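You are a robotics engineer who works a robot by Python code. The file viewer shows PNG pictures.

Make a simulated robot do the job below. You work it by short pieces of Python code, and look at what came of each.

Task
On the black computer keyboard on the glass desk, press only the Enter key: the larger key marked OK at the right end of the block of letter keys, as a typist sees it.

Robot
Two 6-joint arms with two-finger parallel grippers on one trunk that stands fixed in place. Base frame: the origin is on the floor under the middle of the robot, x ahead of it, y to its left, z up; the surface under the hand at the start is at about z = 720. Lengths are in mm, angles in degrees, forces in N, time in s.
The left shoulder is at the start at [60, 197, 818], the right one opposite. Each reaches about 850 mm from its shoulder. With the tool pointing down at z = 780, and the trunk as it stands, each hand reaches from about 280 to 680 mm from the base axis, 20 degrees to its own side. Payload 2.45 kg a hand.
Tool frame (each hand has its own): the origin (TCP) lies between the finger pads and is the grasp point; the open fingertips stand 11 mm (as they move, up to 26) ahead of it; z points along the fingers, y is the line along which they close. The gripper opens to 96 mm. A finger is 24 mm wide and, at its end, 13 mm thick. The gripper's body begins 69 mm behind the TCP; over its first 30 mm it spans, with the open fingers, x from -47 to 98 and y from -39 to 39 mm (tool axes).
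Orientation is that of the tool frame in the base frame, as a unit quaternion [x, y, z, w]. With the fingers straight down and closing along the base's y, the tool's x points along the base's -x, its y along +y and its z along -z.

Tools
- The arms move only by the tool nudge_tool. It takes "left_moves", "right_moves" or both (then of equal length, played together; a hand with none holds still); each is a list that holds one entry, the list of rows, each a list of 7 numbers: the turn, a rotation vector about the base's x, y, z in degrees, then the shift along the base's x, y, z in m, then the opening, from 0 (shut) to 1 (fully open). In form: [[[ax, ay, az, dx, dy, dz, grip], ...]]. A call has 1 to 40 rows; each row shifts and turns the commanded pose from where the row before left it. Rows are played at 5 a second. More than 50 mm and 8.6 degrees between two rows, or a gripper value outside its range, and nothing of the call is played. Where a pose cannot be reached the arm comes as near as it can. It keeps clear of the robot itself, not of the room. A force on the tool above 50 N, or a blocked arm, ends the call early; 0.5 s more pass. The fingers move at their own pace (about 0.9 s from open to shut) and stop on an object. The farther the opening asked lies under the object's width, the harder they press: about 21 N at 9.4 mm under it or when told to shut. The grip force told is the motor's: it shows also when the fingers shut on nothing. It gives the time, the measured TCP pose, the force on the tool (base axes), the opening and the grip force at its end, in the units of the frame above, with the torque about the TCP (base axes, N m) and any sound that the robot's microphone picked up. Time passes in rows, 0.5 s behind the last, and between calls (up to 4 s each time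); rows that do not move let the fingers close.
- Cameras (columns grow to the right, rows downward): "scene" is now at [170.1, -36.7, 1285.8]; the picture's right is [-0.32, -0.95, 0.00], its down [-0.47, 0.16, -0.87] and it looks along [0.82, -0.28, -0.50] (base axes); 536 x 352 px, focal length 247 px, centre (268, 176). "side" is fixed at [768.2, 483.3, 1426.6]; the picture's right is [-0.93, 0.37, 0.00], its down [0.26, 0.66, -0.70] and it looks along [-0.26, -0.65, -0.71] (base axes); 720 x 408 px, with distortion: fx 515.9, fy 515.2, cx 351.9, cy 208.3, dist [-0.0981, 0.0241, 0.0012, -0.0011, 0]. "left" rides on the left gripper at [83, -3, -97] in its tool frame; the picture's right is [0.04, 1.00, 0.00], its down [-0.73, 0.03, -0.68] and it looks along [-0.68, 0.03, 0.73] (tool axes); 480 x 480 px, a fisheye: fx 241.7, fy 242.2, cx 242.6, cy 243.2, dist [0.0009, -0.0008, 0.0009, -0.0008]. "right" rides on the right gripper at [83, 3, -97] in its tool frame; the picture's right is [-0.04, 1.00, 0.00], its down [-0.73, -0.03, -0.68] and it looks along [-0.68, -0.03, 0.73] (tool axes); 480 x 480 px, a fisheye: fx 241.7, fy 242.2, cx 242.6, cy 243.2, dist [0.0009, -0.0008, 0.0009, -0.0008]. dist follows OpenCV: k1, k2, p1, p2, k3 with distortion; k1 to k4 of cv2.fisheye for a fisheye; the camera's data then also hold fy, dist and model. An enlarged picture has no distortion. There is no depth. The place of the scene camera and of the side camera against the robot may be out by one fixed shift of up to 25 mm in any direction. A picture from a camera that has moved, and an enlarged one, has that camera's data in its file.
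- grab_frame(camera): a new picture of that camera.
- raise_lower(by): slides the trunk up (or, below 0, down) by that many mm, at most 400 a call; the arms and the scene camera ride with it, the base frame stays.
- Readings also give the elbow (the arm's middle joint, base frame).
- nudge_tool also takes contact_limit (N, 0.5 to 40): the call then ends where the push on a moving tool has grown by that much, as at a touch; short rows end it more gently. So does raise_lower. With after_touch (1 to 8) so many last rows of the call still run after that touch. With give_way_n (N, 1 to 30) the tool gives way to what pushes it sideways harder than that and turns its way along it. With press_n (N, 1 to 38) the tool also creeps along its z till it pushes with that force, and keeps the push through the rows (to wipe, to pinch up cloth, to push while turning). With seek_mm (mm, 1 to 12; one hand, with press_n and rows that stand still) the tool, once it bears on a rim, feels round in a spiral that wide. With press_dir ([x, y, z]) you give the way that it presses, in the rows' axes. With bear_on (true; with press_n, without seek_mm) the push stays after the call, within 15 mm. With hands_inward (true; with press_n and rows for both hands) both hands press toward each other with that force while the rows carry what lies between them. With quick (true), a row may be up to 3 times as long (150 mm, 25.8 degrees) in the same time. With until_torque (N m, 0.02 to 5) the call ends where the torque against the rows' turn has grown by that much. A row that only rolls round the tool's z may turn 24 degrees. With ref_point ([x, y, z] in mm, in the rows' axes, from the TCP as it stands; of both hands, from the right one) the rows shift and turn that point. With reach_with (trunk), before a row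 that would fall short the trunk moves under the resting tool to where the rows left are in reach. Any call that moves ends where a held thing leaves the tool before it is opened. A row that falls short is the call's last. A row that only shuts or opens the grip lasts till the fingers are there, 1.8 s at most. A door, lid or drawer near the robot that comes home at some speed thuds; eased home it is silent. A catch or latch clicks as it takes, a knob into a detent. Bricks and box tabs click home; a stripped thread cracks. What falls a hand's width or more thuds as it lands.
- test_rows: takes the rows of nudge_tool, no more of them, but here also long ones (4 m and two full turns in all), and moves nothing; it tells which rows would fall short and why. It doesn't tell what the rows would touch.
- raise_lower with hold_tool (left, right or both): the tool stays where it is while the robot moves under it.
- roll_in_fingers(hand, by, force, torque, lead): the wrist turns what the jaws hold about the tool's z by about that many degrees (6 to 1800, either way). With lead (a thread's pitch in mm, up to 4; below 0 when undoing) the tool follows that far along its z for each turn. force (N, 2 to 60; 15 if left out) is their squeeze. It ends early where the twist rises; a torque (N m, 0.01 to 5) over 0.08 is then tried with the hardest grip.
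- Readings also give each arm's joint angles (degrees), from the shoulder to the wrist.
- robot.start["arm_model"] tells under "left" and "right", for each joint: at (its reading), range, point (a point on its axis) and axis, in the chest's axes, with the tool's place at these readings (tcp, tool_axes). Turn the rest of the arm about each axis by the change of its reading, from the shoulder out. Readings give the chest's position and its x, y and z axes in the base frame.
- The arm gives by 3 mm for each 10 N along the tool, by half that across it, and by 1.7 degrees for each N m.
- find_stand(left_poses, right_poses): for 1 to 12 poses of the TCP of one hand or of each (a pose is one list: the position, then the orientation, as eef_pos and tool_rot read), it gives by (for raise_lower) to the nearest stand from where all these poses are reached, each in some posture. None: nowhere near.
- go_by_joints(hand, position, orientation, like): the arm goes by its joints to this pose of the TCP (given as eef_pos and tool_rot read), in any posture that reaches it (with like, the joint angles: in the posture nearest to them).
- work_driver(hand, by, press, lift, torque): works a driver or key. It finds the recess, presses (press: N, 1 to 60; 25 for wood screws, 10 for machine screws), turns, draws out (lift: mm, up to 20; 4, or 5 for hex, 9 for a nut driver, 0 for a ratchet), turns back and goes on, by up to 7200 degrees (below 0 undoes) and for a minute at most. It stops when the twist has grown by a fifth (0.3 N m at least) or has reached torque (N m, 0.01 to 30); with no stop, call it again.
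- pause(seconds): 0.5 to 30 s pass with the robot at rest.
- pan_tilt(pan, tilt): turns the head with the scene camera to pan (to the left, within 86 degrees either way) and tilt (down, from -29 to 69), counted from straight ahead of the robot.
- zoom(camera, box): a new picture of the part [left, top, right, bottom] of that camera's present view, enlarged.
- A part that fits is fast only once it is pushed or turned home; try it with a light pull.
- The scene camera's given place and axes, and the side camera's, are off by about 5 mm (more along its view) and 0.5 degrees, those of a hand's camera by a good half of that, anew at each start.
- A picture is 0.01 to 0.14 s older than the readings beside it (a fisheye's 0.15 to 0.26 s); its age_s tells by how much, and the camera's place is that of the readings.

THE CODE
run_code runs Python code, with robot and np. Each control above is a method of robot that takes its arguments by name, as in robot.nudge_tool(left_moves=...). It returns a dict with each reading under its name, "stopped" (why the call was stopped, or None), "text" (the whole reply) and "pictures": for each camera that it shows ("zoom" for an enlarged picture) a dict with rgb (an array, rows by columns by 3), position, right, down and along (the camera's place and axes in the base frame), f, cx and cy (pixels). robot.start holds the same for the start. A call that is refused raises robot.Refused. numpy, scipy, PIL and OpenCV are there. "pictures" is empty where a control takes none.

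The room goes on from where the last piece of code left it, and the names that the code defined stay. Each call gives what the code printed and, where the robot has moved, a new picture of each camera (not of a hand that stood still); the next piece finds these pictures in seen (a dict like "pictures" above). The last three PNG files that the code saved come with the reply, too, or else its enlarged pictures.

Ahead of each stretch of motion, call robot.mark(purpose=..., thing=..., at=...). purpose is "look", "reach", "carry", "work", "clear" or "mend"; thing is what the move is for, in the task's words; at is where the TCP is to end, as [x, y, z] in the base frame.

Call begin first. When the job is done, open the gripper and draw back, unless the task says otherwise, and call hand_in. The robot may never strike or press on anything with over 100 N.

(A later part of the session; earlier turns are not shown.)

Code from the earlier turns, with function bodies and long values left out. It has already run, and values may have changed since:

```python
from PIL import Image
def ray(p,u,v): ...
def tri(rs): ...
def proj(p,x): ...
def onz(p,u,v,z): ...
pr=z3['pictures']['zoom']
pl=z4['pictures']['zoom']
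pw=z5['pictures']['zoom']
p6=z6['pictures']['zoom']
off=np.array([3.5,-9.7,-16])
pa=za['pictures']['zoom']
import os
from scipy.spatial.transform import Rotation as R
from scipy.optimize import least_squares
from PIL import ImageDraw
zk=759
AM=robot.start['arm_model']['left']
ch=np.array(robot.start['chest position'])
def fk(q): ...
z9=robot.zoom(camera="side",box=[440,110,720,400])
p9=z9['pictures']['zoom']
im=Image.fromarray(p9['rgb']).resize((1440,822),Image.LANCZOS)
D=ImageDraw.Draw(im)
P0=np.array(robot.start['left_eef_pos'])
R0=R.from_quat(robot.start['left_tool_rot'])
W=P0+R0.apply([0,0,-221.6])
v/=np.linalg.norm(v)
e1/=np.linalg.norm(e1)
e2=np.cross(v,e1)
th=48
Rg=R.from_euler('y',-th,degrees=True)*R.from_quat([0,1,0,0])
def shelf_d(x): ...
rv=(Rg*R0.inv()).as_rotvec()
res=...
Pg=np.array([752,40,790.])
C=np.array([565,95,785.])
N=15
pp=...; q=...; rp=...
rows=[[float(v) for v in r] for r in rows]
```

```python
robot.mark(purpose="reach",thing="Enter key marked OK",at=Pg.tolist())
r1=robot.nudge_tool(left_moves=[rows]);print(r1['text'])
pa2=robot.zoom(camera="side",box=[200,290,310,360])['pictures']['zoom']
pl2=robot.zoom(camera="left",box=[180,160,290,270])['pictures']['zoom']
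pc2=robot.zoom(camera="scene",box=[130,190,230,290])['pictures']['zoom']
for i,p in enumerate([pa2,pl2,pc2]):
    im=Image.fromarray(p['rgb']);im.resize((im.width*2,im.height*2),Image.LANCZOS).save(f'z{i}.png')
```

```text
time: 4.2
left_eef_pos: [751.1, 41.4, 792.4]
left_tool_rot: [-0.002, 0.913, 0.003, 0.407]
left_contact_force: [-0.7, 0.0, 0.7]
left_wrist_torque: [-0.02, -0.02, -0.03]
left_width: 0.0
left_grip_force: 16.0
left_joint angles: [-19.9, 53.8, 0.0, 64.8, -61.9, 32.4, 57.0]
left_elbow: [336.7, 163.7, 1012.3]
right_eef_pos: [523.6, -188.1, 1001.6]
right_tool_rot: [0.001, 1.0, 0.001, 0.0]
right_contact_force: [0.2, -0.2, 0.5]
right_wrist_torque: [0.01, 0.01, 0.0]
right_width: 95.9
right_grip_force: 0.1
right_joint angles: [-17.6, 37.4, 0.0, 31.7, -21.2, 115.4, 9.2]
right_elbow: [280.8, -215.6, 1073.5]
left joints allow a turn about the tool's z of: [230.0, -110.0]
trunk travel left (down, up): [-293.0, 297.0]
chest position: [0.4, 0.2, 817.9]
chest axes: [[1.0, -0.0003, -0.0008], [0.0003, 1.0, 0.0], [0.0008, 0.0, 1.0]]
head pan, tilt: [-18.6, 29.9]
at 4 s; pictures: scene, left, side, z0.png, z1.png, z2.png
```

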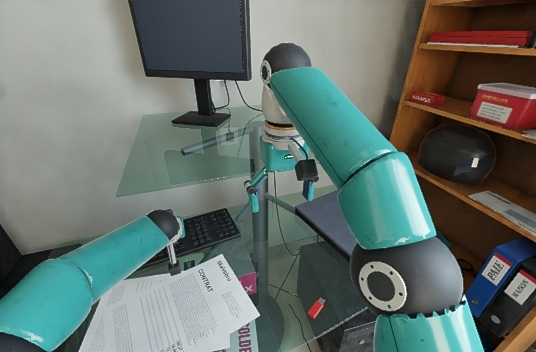

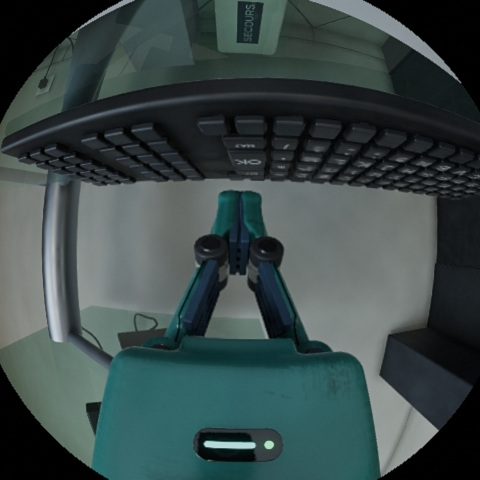

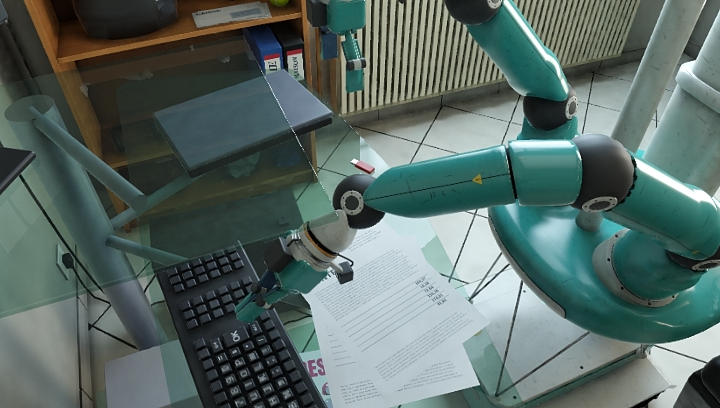

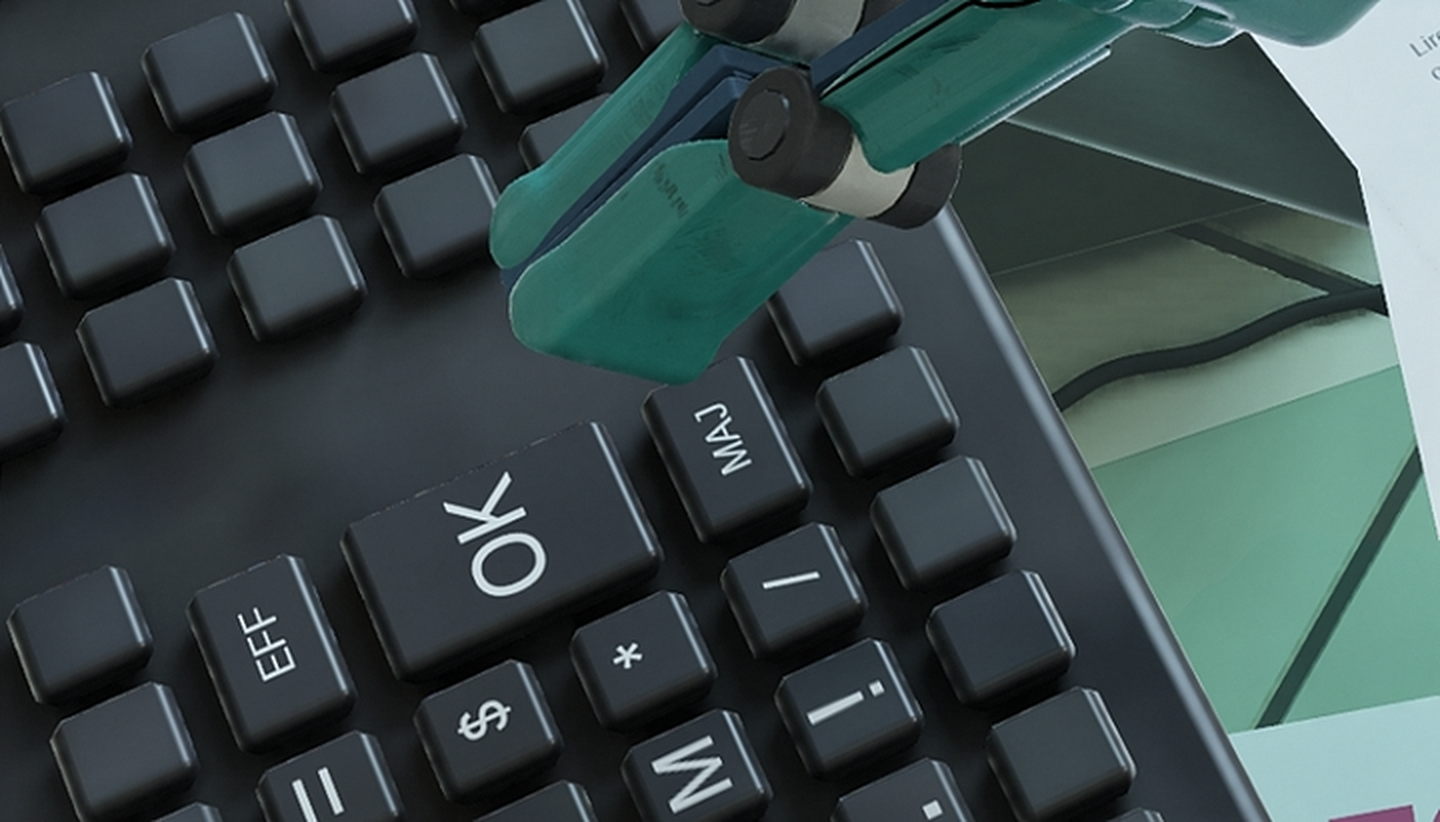

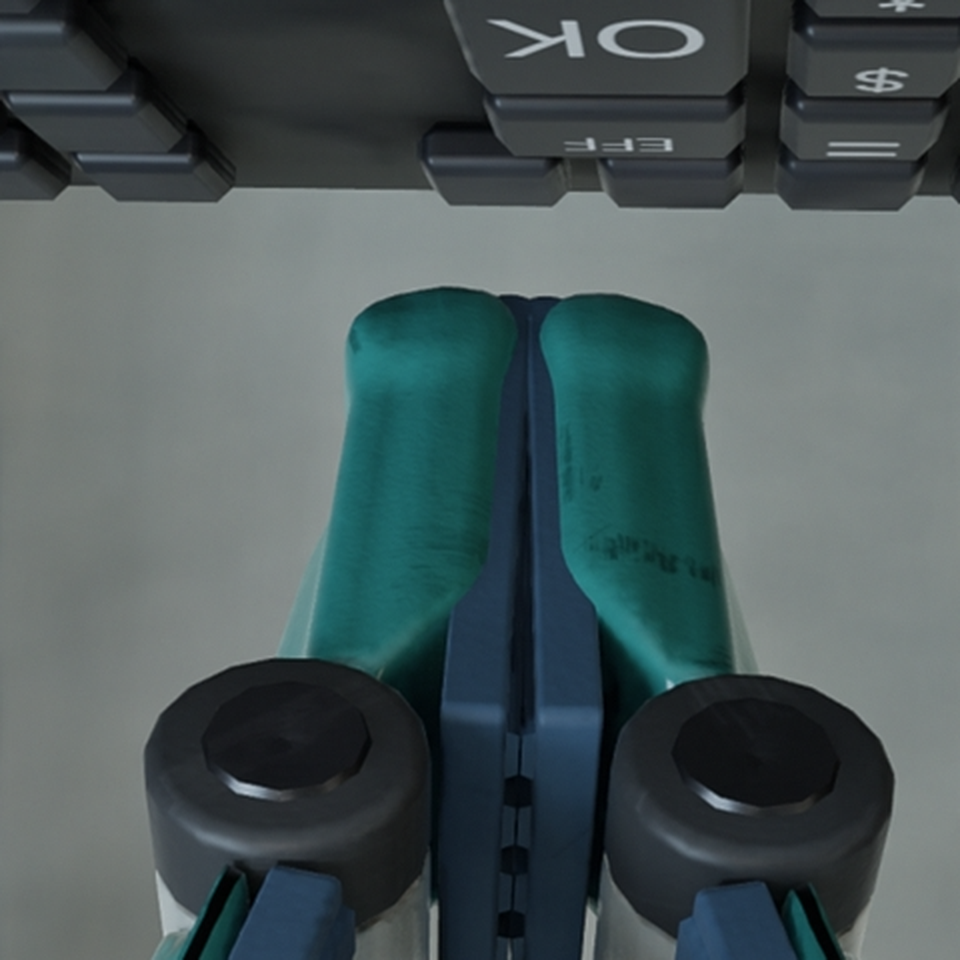

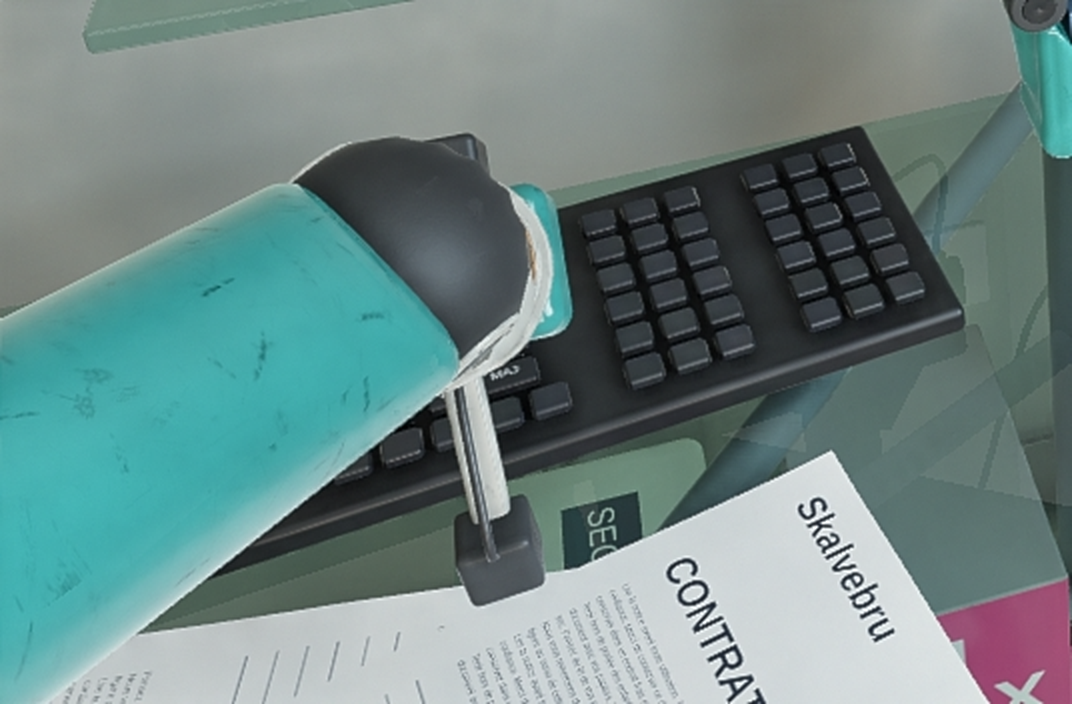

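```python
P1=np.array(r1['left_eef_pos']);R1=R.from_quat(r1['left_tool_rot'])
def sray(p,u,v):
    o,d=ray(p,u/2,v/2);return o+off,d
for n,a,b in [('O',(509,564),(651,38)),('$',(484,720),(880,79)),('=',(348,788),(862,149)),('EFF',(270,642),(620,145)),('Ltip',(675,378),(640,303))]:
    x,e=tri([sray(pa2,*a),ray(pl2,b[0]/2,b[1]/2)]);print(n,np.round(x,1),np.round(e,1),'tool',np.round(R1.inv().apply(x-P1),1))
# tip in tool frame
for uv in [(347,350),(450,288),(530,296),(600,294),(709,360)]:
    o,d=ray(pl2,uv[0]/2,uv[1]/2);ot=R1.inv().apply(o-P1);dt=R1.inv().apply(d)
    x=ot+dt*(11-ot[0])/dt[0];print(uv,np.round(x,1),np.round(P1+R1.apply(x),1))
for uv in [(485,94),(735,92),(795,96),(232,175)]:
    print(uv,np.round(onz(pl2,uv[0]/2,uv[1]/2,743),1))
im=Image.fromarray(pa2['rgb']).resize((1440,822),Image.LANCZOS);D=ImageDraw.Draw(im)
for t in [[12,13,26],[-12,13,26],[12,-13,26],[-12,-13,26],[0,13,0]]:
    u=2*proj(pa2,P1+R1.apply(t)-off);D.ellipse([u[0]-3,u[1]-3,u[0]+3,u[1]+3],fill='red');D.text(tuple(u+5),str(t),fill='orange')
im.save('z0.png')
pl3=robot.zoom(camera="left",box=[180,105,300,225])['pictures']['zoom']
Image.fromarray(pl3['rgb']).resize((960,960),Image.LANCZOS).save('z1.png');os.remove('z2.png')
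```

```text
O [784.9  48.  743. ] [0.5 0.5] tool [14.1  6.2 58.2]
$ [792.7  68.3 743. ] [0.3 0.3] tool [ 8.9 26.4 64.1]
= [810.5  70.8 743.6] [0.4 0.4] tool [-3.4 28.8 77. ]
EFF [815.4  47.7 743.1] [0.3 0.3] tool [-6.3  5.7 80.8]
Ltip [759.4  46.2 769.4] [0.1 0.1] tool [11.6  4.7 21.6]
(347, 350) [ 11.  -14.7  15.4] [755.3  26.8 773.9]
(450, 288) [11.  -8.3 23.8] [761.5  33.3 768.3]
(530, 296) [11.  -2.7 23.1] [761.   38.8 768.8]
(600, 294) [11.   2.1 23.7] [761.4  43.7 768.4]
(709, 360) [11.   9.2 15.8] [755.5  50.7 773.7]
(485, 94) [800.6  35.  743. ]
(735, 92) [797.3  56.8 743. ]
(795, 96) [797.7  62.1 743. ]
(232, 175) [831.5   8.7 743. ]
at 4 s; pictures: z0.png, z1.png
```

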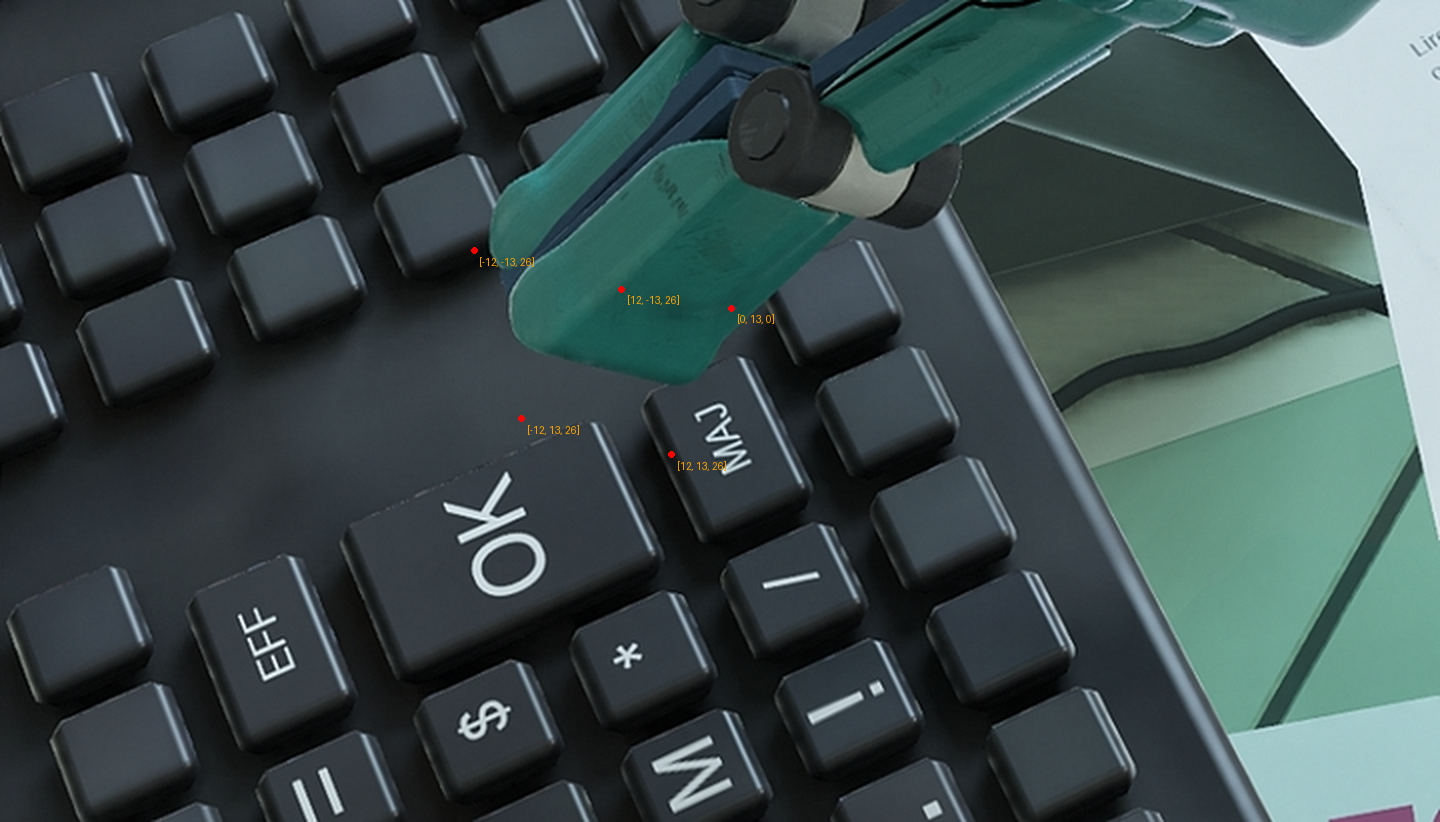

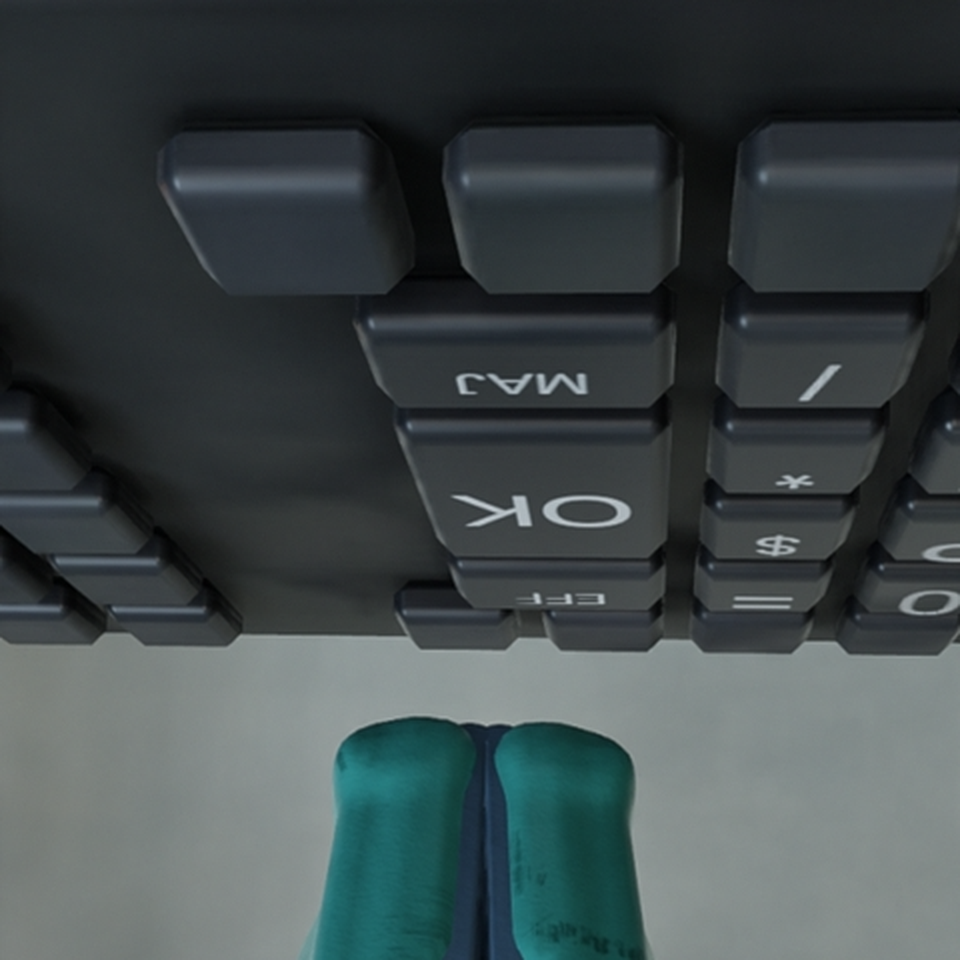

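```python
d=np.array([24.3,2.7,-18.5])
robot.mark(purpose="reach",thing="Enter key marked OK",at=(P1+d).tolist())
r2=robot.nudge_tool(left_moves=[[[0,0,0,*[float(v) for v in d*w/1000],0] for w in (.3,.45,.25)]]);print(r2['text'])
pa3=robot.zoom(camera="side",box=[200,290,310,360])['pictures']['zoom']
pl4=robot.zoom(camera="left",box=[180,130,300,250])['pictures']['zoom']
for i,p in enumerate([pa3,pl4]):
    im=Image.fromarray(p['rgb']);im.resize((im.width*2,im.height*2),Image.LANCZOS).save(f'z{i}.png')
```

```text
time: 5.2
left_eef_pos: [775.4, 44.1, 772.9]
left_tool_rot: [-0.002, 0.913, 0.003, 0.407]
left_contact_force: [-0.1, 0.0, 0.7]
left_wrist_torque: [0.03, -0.03, 0.02]
left_width: 0.0
left_grip_force: 15.8
left_joint angles: [-18.3, 59.7, 0.0, 56.0, -57.5, 32.7, 51.0]
left_elbow: [351.6, 155.5, 978.6]
right_eef_pos: [523.6, -188.1, 1001.7]
right_tool_rot: [0.001, 1.0, 0.001, 0.0]
right_contact_force: [0.2, 0.1, -0.1]
right_wrist_torque: [-0.01, -0.01, -0.02]
right_width: 95.9
right_grip_force: 0.1
right_joint angles: [-17.6, 37.4, 0.0, 31.7, -21.2, 115.4, 9.2]
right_elbow: [280.2, -214.7, 1070.8]
left joints allow a turn about the tool's z of: [220.0, -120.0]
trunk travel left (down, up): [-293.0, 297.0]
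chest position: [0.4, 0.2, 817.9]
chest axes: [[1.0, -0.0003, -0.0009], [0.0003, 1.0, 0.0], [0.0009, 0.0, 1.0]]
head pan, tilt: [-18.6, 29.9]
at 5 s; pictures: scene, left, side, z0.png, z1.png
```

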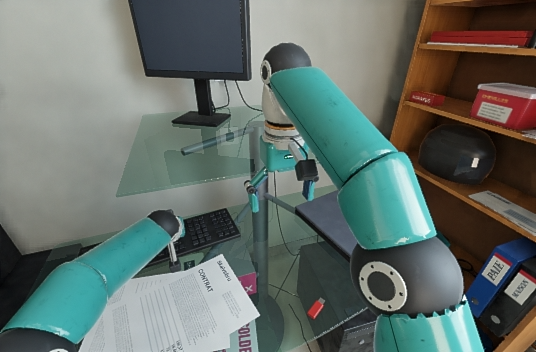

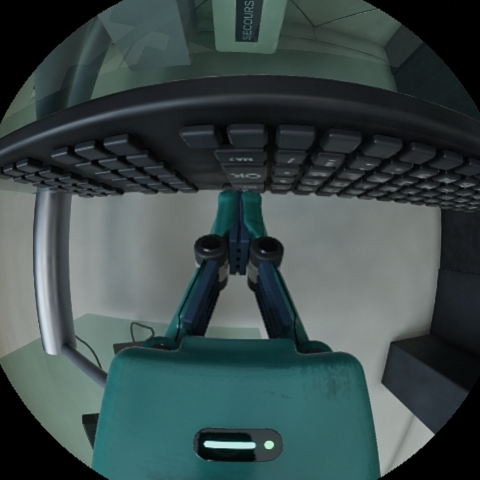

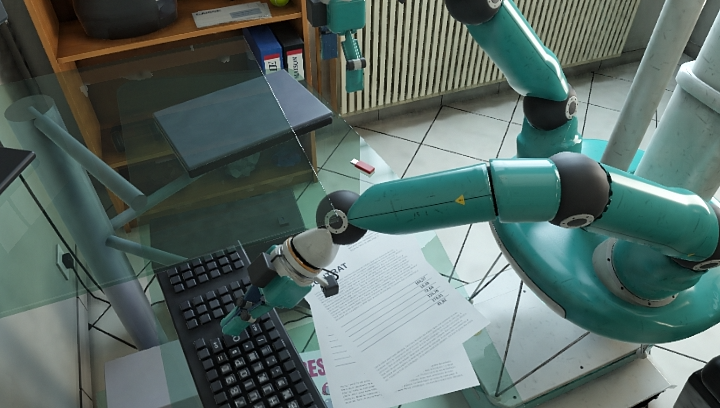

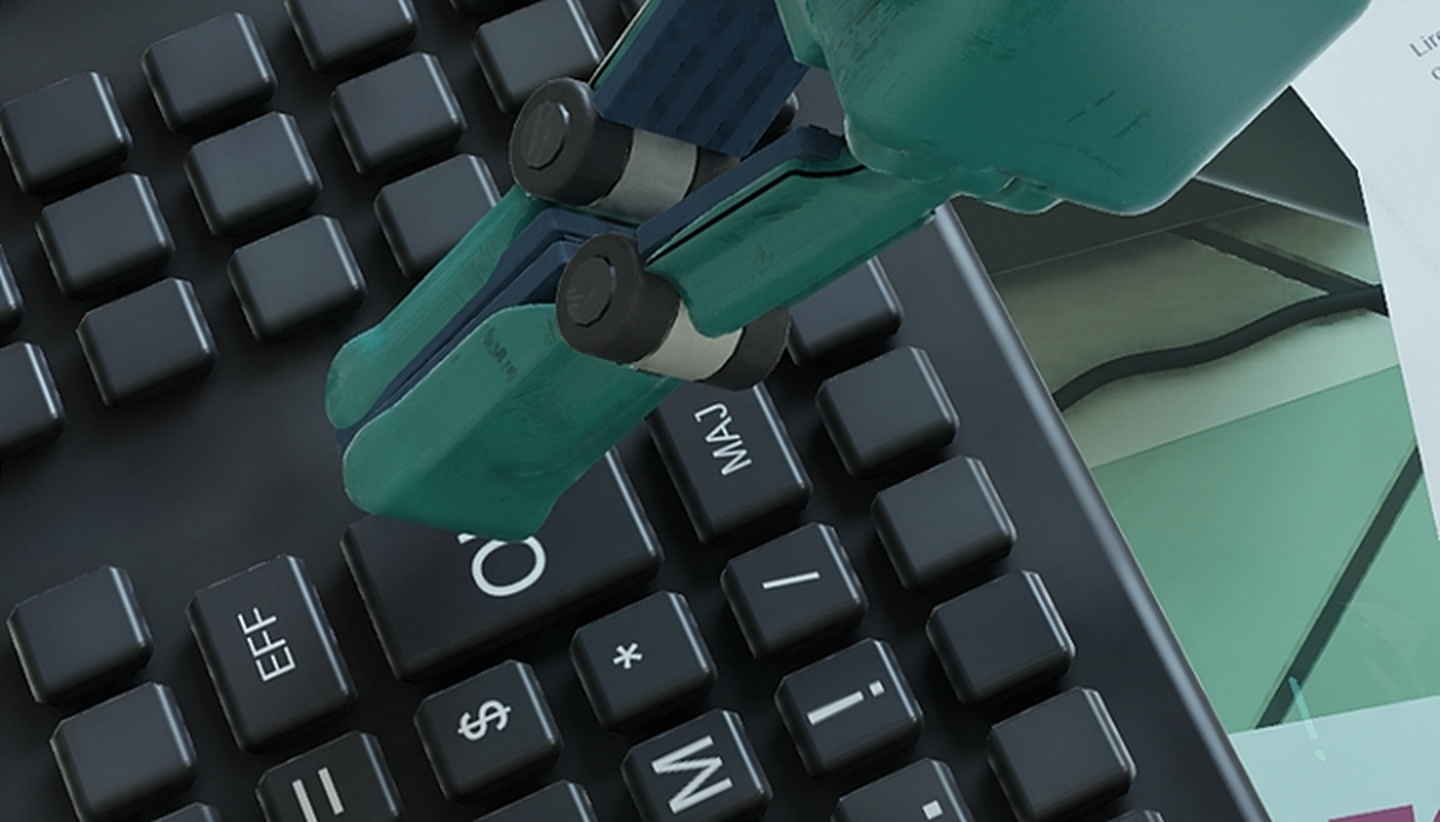

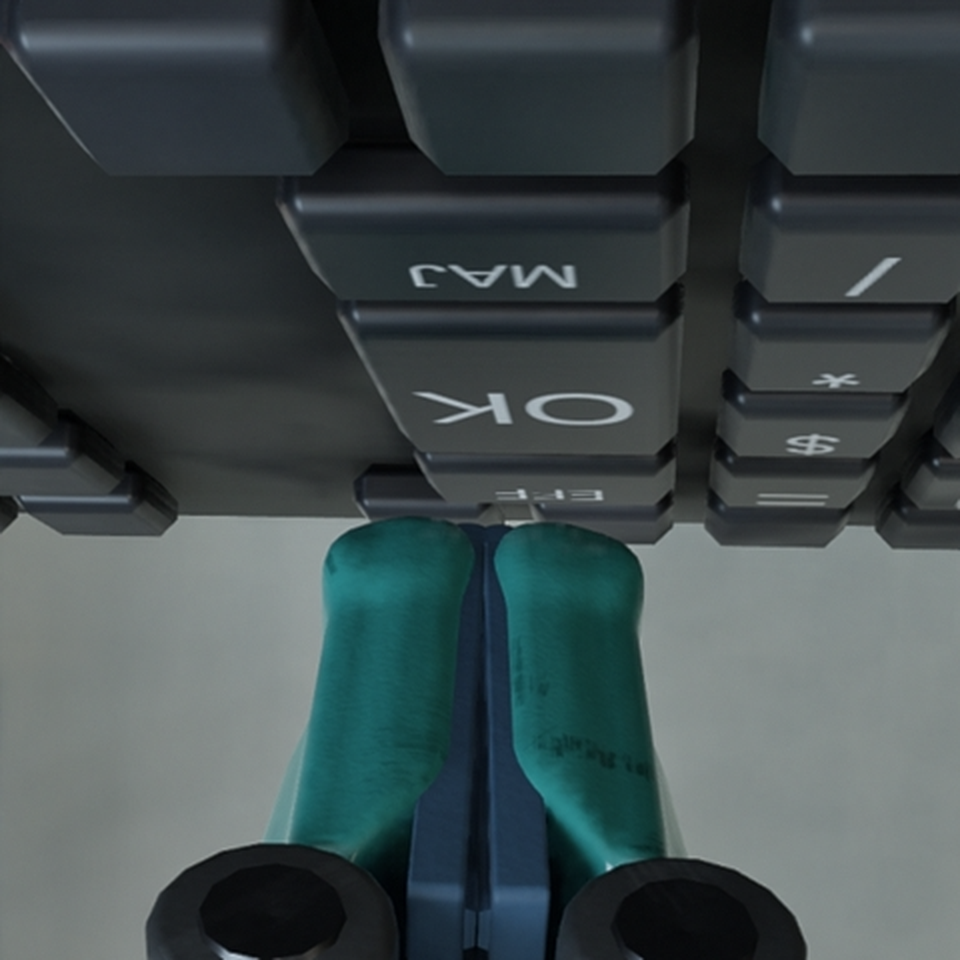

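```python
P2=np.array(r2['left_eef_pos'])
for n,a,b in [('O',(509,564),(579,409)),('$',(484,720),(811,444)),('*',(628,656),(836,380)),('Ltip',(511,536),(585,533))]:
    x,e=tri([sray(pa3,*a),ray(pl4,b[0]/2,b[1]/2)]);print(n,np.round(x,1),np.round(e,1))
print(pl4['position'],pl2['position'])
```

```text
O [785.   46.9 740.9] [0.7 0.7]
$ [792.7  66.9 740.8] [0.4 0.4]
* [773.9  64.8 740.9] [0.3 0.3]
Ltip [783.8  48.2 750.3] [0.1 0.1]
[648.7  37.9 777.6] [623.7  36.6 796.7]
at 5 s; pictures: none, as the robot has not moved
```

```python
robot.mark(purpose="work",thing="Enter key marked OK",at=(P2+[1,0,-13]).tolist())
pr_rows=[[0,0,0,.0005,0,-.003,0]]*2+[[0,0,0,0,0,-.001,0]]*12+[[0,0,0,0,0,.007,0]]*2
r3=robot.nudge_tool(left_moves=[pr_rows],contact_limit=4.5,after_touch=2);print(r3['text'])
pa4=robot.zoom(camera="side",box=[200,290,310,360])['pictures']['zoom']
pl5=robot.zoom(camera="left",box=[180,130,300,250])['pictures']['zoom']
for i,p in enumerate([pa4,pl5]):
    im=Image.fromarray(p['rgb']);im.resize((im.width*2,im.height*2),Image.LANCZOS).save(f'z{i}.png')
```

```text
time: 8.9
left_eef_pos: [776.0, 44.4, 775.8]
left_tool_rot: [-0.002, 0.913, 0.002, 0.407]
left_contact_force: [-0.4, -0.4, 0.1]
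left_wrist_torque: [-0.02, -0.03, -0.01]
left_width: 0.0
left_grip_force: 15.9
left_joint angles: [-18.3, 59.7, 0.0, 55.6, -57.0, 32.9, 50.2]
left_elbow: [351.9, 154.1, 985.0]
right_eef_pos: [523.5, -187.9, 1001.7]
right_tool_rot: [0.001, 1.0, 0.001, 0.0]
right_contact_force: [-0.3, 0.1, 0.0]
right_wrist_torque: [0.03, -0.02, -0.03]
right_width: 95.9
right_grip_force: 0.2
right_joint angles: [-17.6, 37.4, 0.0, 31.7, -21.2, 115.4, 9.2]
right_elbow: [280.9, -214.9, 1073.4]
left joints allow a turn about the tool's z of: [220.0, -120.0]
a touch in row 13; it went on from row 15
trunk travel left (down, up): [-293.0, 297.0]
chest position: [0.3, 0.2, 817.9]
chest axes: [[1.0, -0.0001, -0.0008], [0.0001, 1.0, 0.0], [0.0008, 0.0, 1.0]]
head pan, tilt: [-18.6, 29.9]
heard: click
at 9 s; pictures: scene, side, z0.png, z1.png
```

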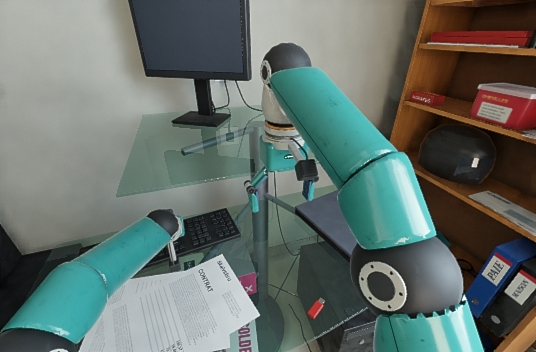

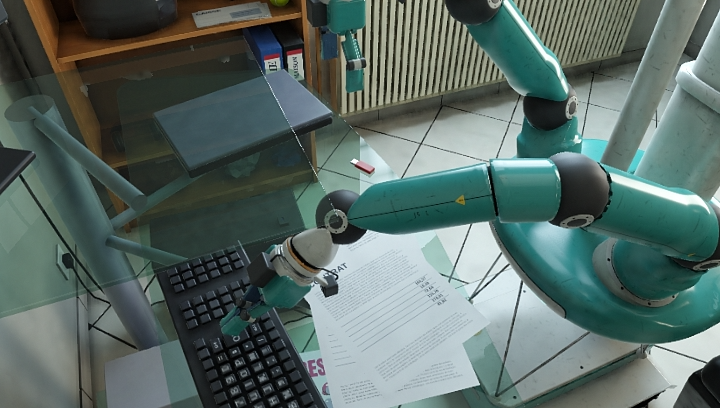

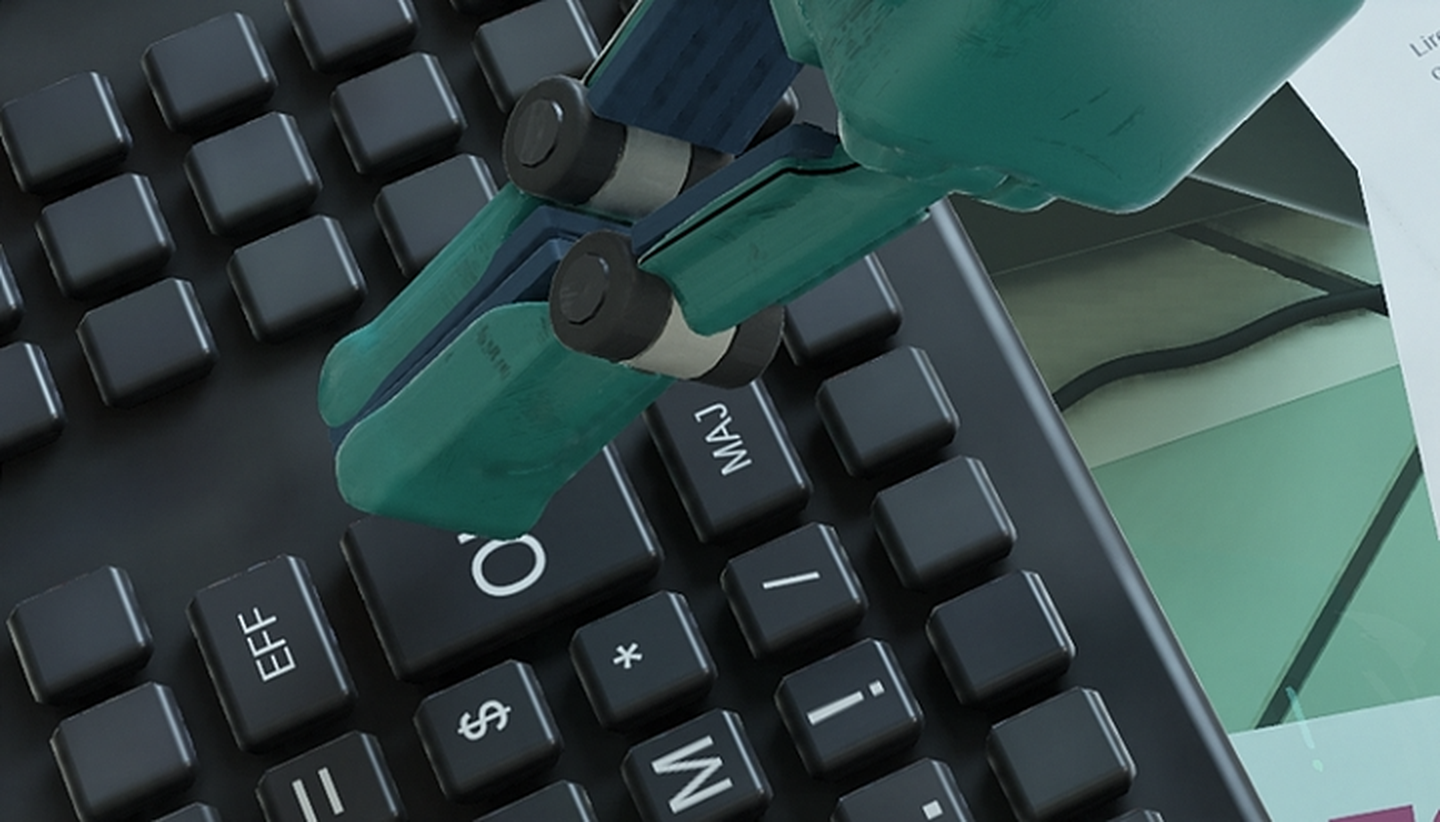

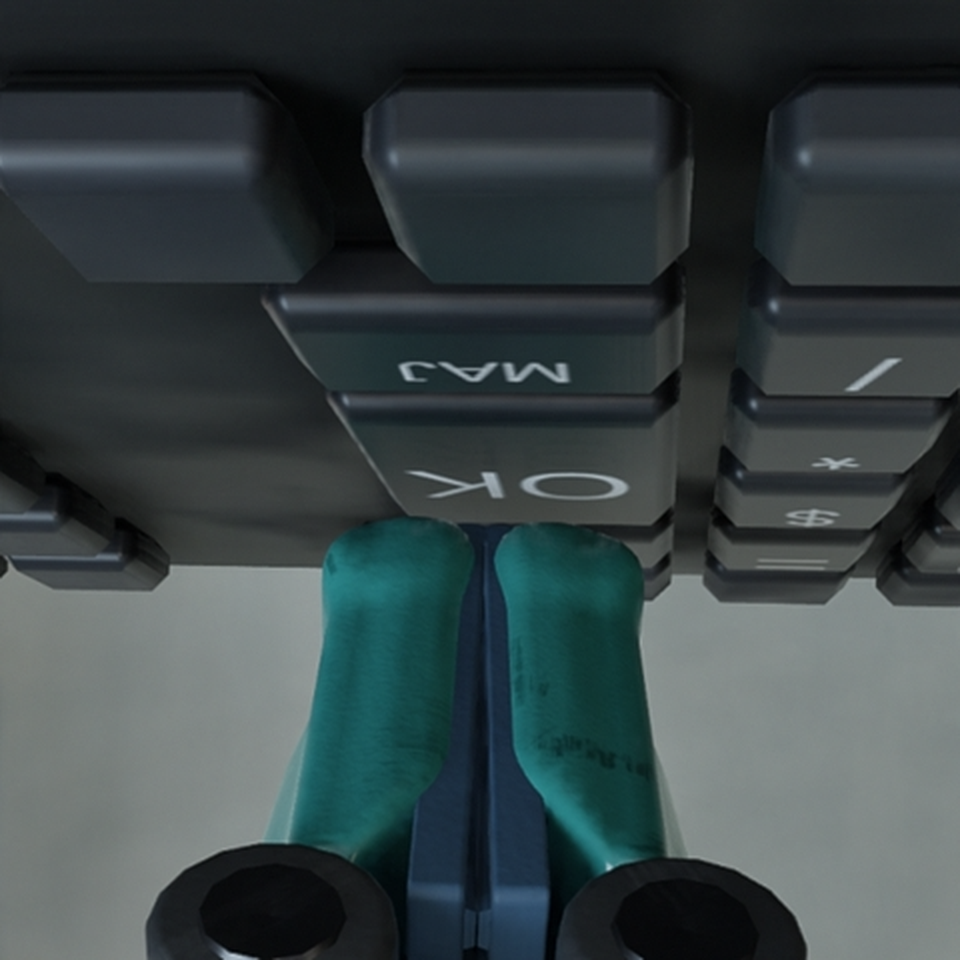

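```python
P3=np.array(r3['left_eef_pos']);Pe=np.array([565,150,860.]);C1=P3+[-15,0,25];C2=np.array([650,80,785.]);N=11
rows=[];pp=P3;m=1e9
for i in range(1,N+1):
    t=i/N;s=t*t*(3-2*t)
    p=(1-s)**3*P3+3*s*(1-s)**2*C1+3*s*s*(1-s)*C2+s**3*Pe
    rows.append([0,0,0,*[float(v) for v in (p-pp)/1000],float(np.clip((i-3)/6,0,1))]);pp=p
    m=min(m,shelf_d(p+Rg.apply([0,0,-221.6]))-40,shelf_d(p+Rg.apply([-85,-15,-150])))
print('clearance',m,max(np.linalg.norm(r[3:6]) for r in rows))
tr=robot.test_rows(left_moves=[rows])['text'];print(tr)
if m>15 and 'every row is in reach' in tr:
    robot.mark(purpose="clear",thing="Enter key marked OK",at=Pe.tolist())
    r4=robot.nudge_tool(left_moves=[rows]);print(r4['text'])
    robot.zoom(camera="side",box=[170,280,290,400])
```

```text
clearance 26.000395124313417 0.040114261514862214
every row is in reach
time: 11.7
left_eef_pos: [565.2, 150.3, 860.4]
left_tool_rot: [0.0, 0.912, 0.002, 0.409]
left_contact_force: [-0.1, 0.0, -0.2]
left_wrist_torque: [0.02, 0.0, -0.01]
left_width: 96.1
left_grip_force: 0.1
left_joint angles: [-18.1, 13.6, 0.0, 115.7, -80.2, 27.3, 76.6]
left_elbow: [166.4, 272.6, 1128.6]
right_eef_pos: [523.3, -187.9, 1001.7]
right_tool_rot: [0.001, 1.0, 0.001, 0.0]
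right_contact_force: [0.5, -0.9, -0.7]
right_wrist_torque: [-0.04, 0.0, 0.01]
right_width: 95.9
right_grip_force: 0.1
right_joint angles: [-17.6, 37.4, 0.0, 31.8, -21.2, 115.4, 9.2]
right_elbow: [281.4, -214.6, 1070.0]
left joints allow a turn about the tool's z of: [250.0, -90.0]
trunk travel left (down, up): [-293.0, 297.0]
chest position: [0.2, 0.2, 817.9]
chest axes: [[1.0, 0.0, -0.0006], [0.0, 1.0, 0.0], [0.0006, 0.0, 1.0]]
head pan, tilt: [-18.6, 29.9]
at 12 s; pictures: scene, left, side, 033_zoom.png
```

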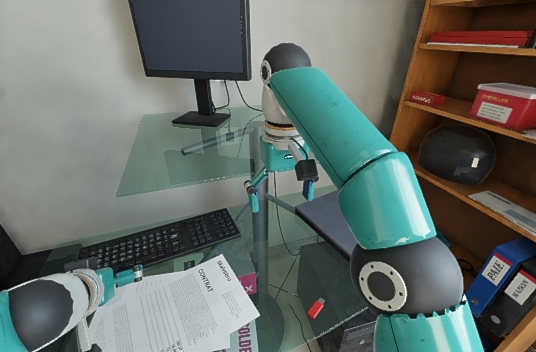

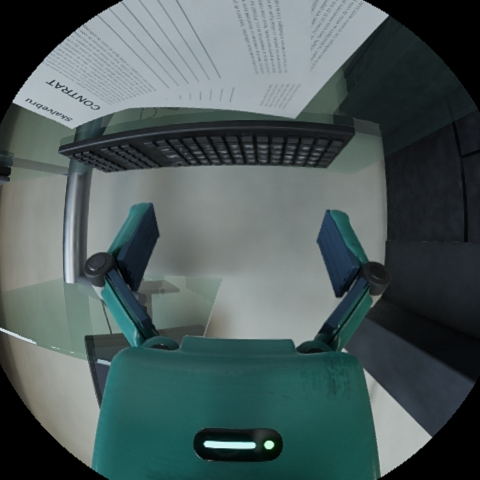

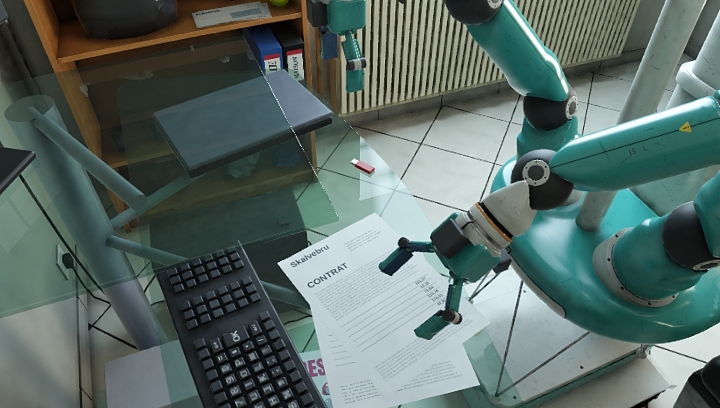

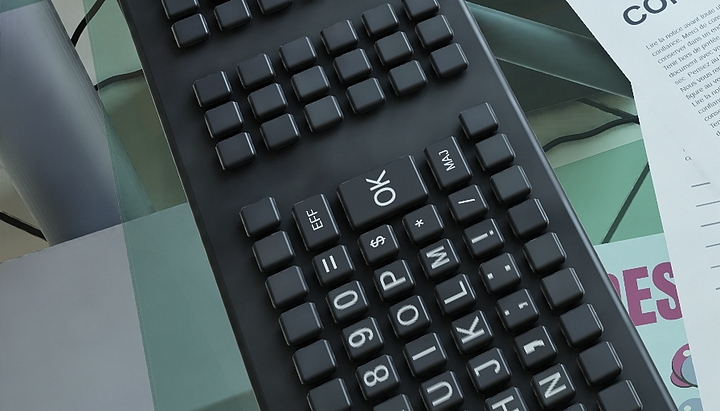

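Request:
hand_in()

```text
Handed in.
```

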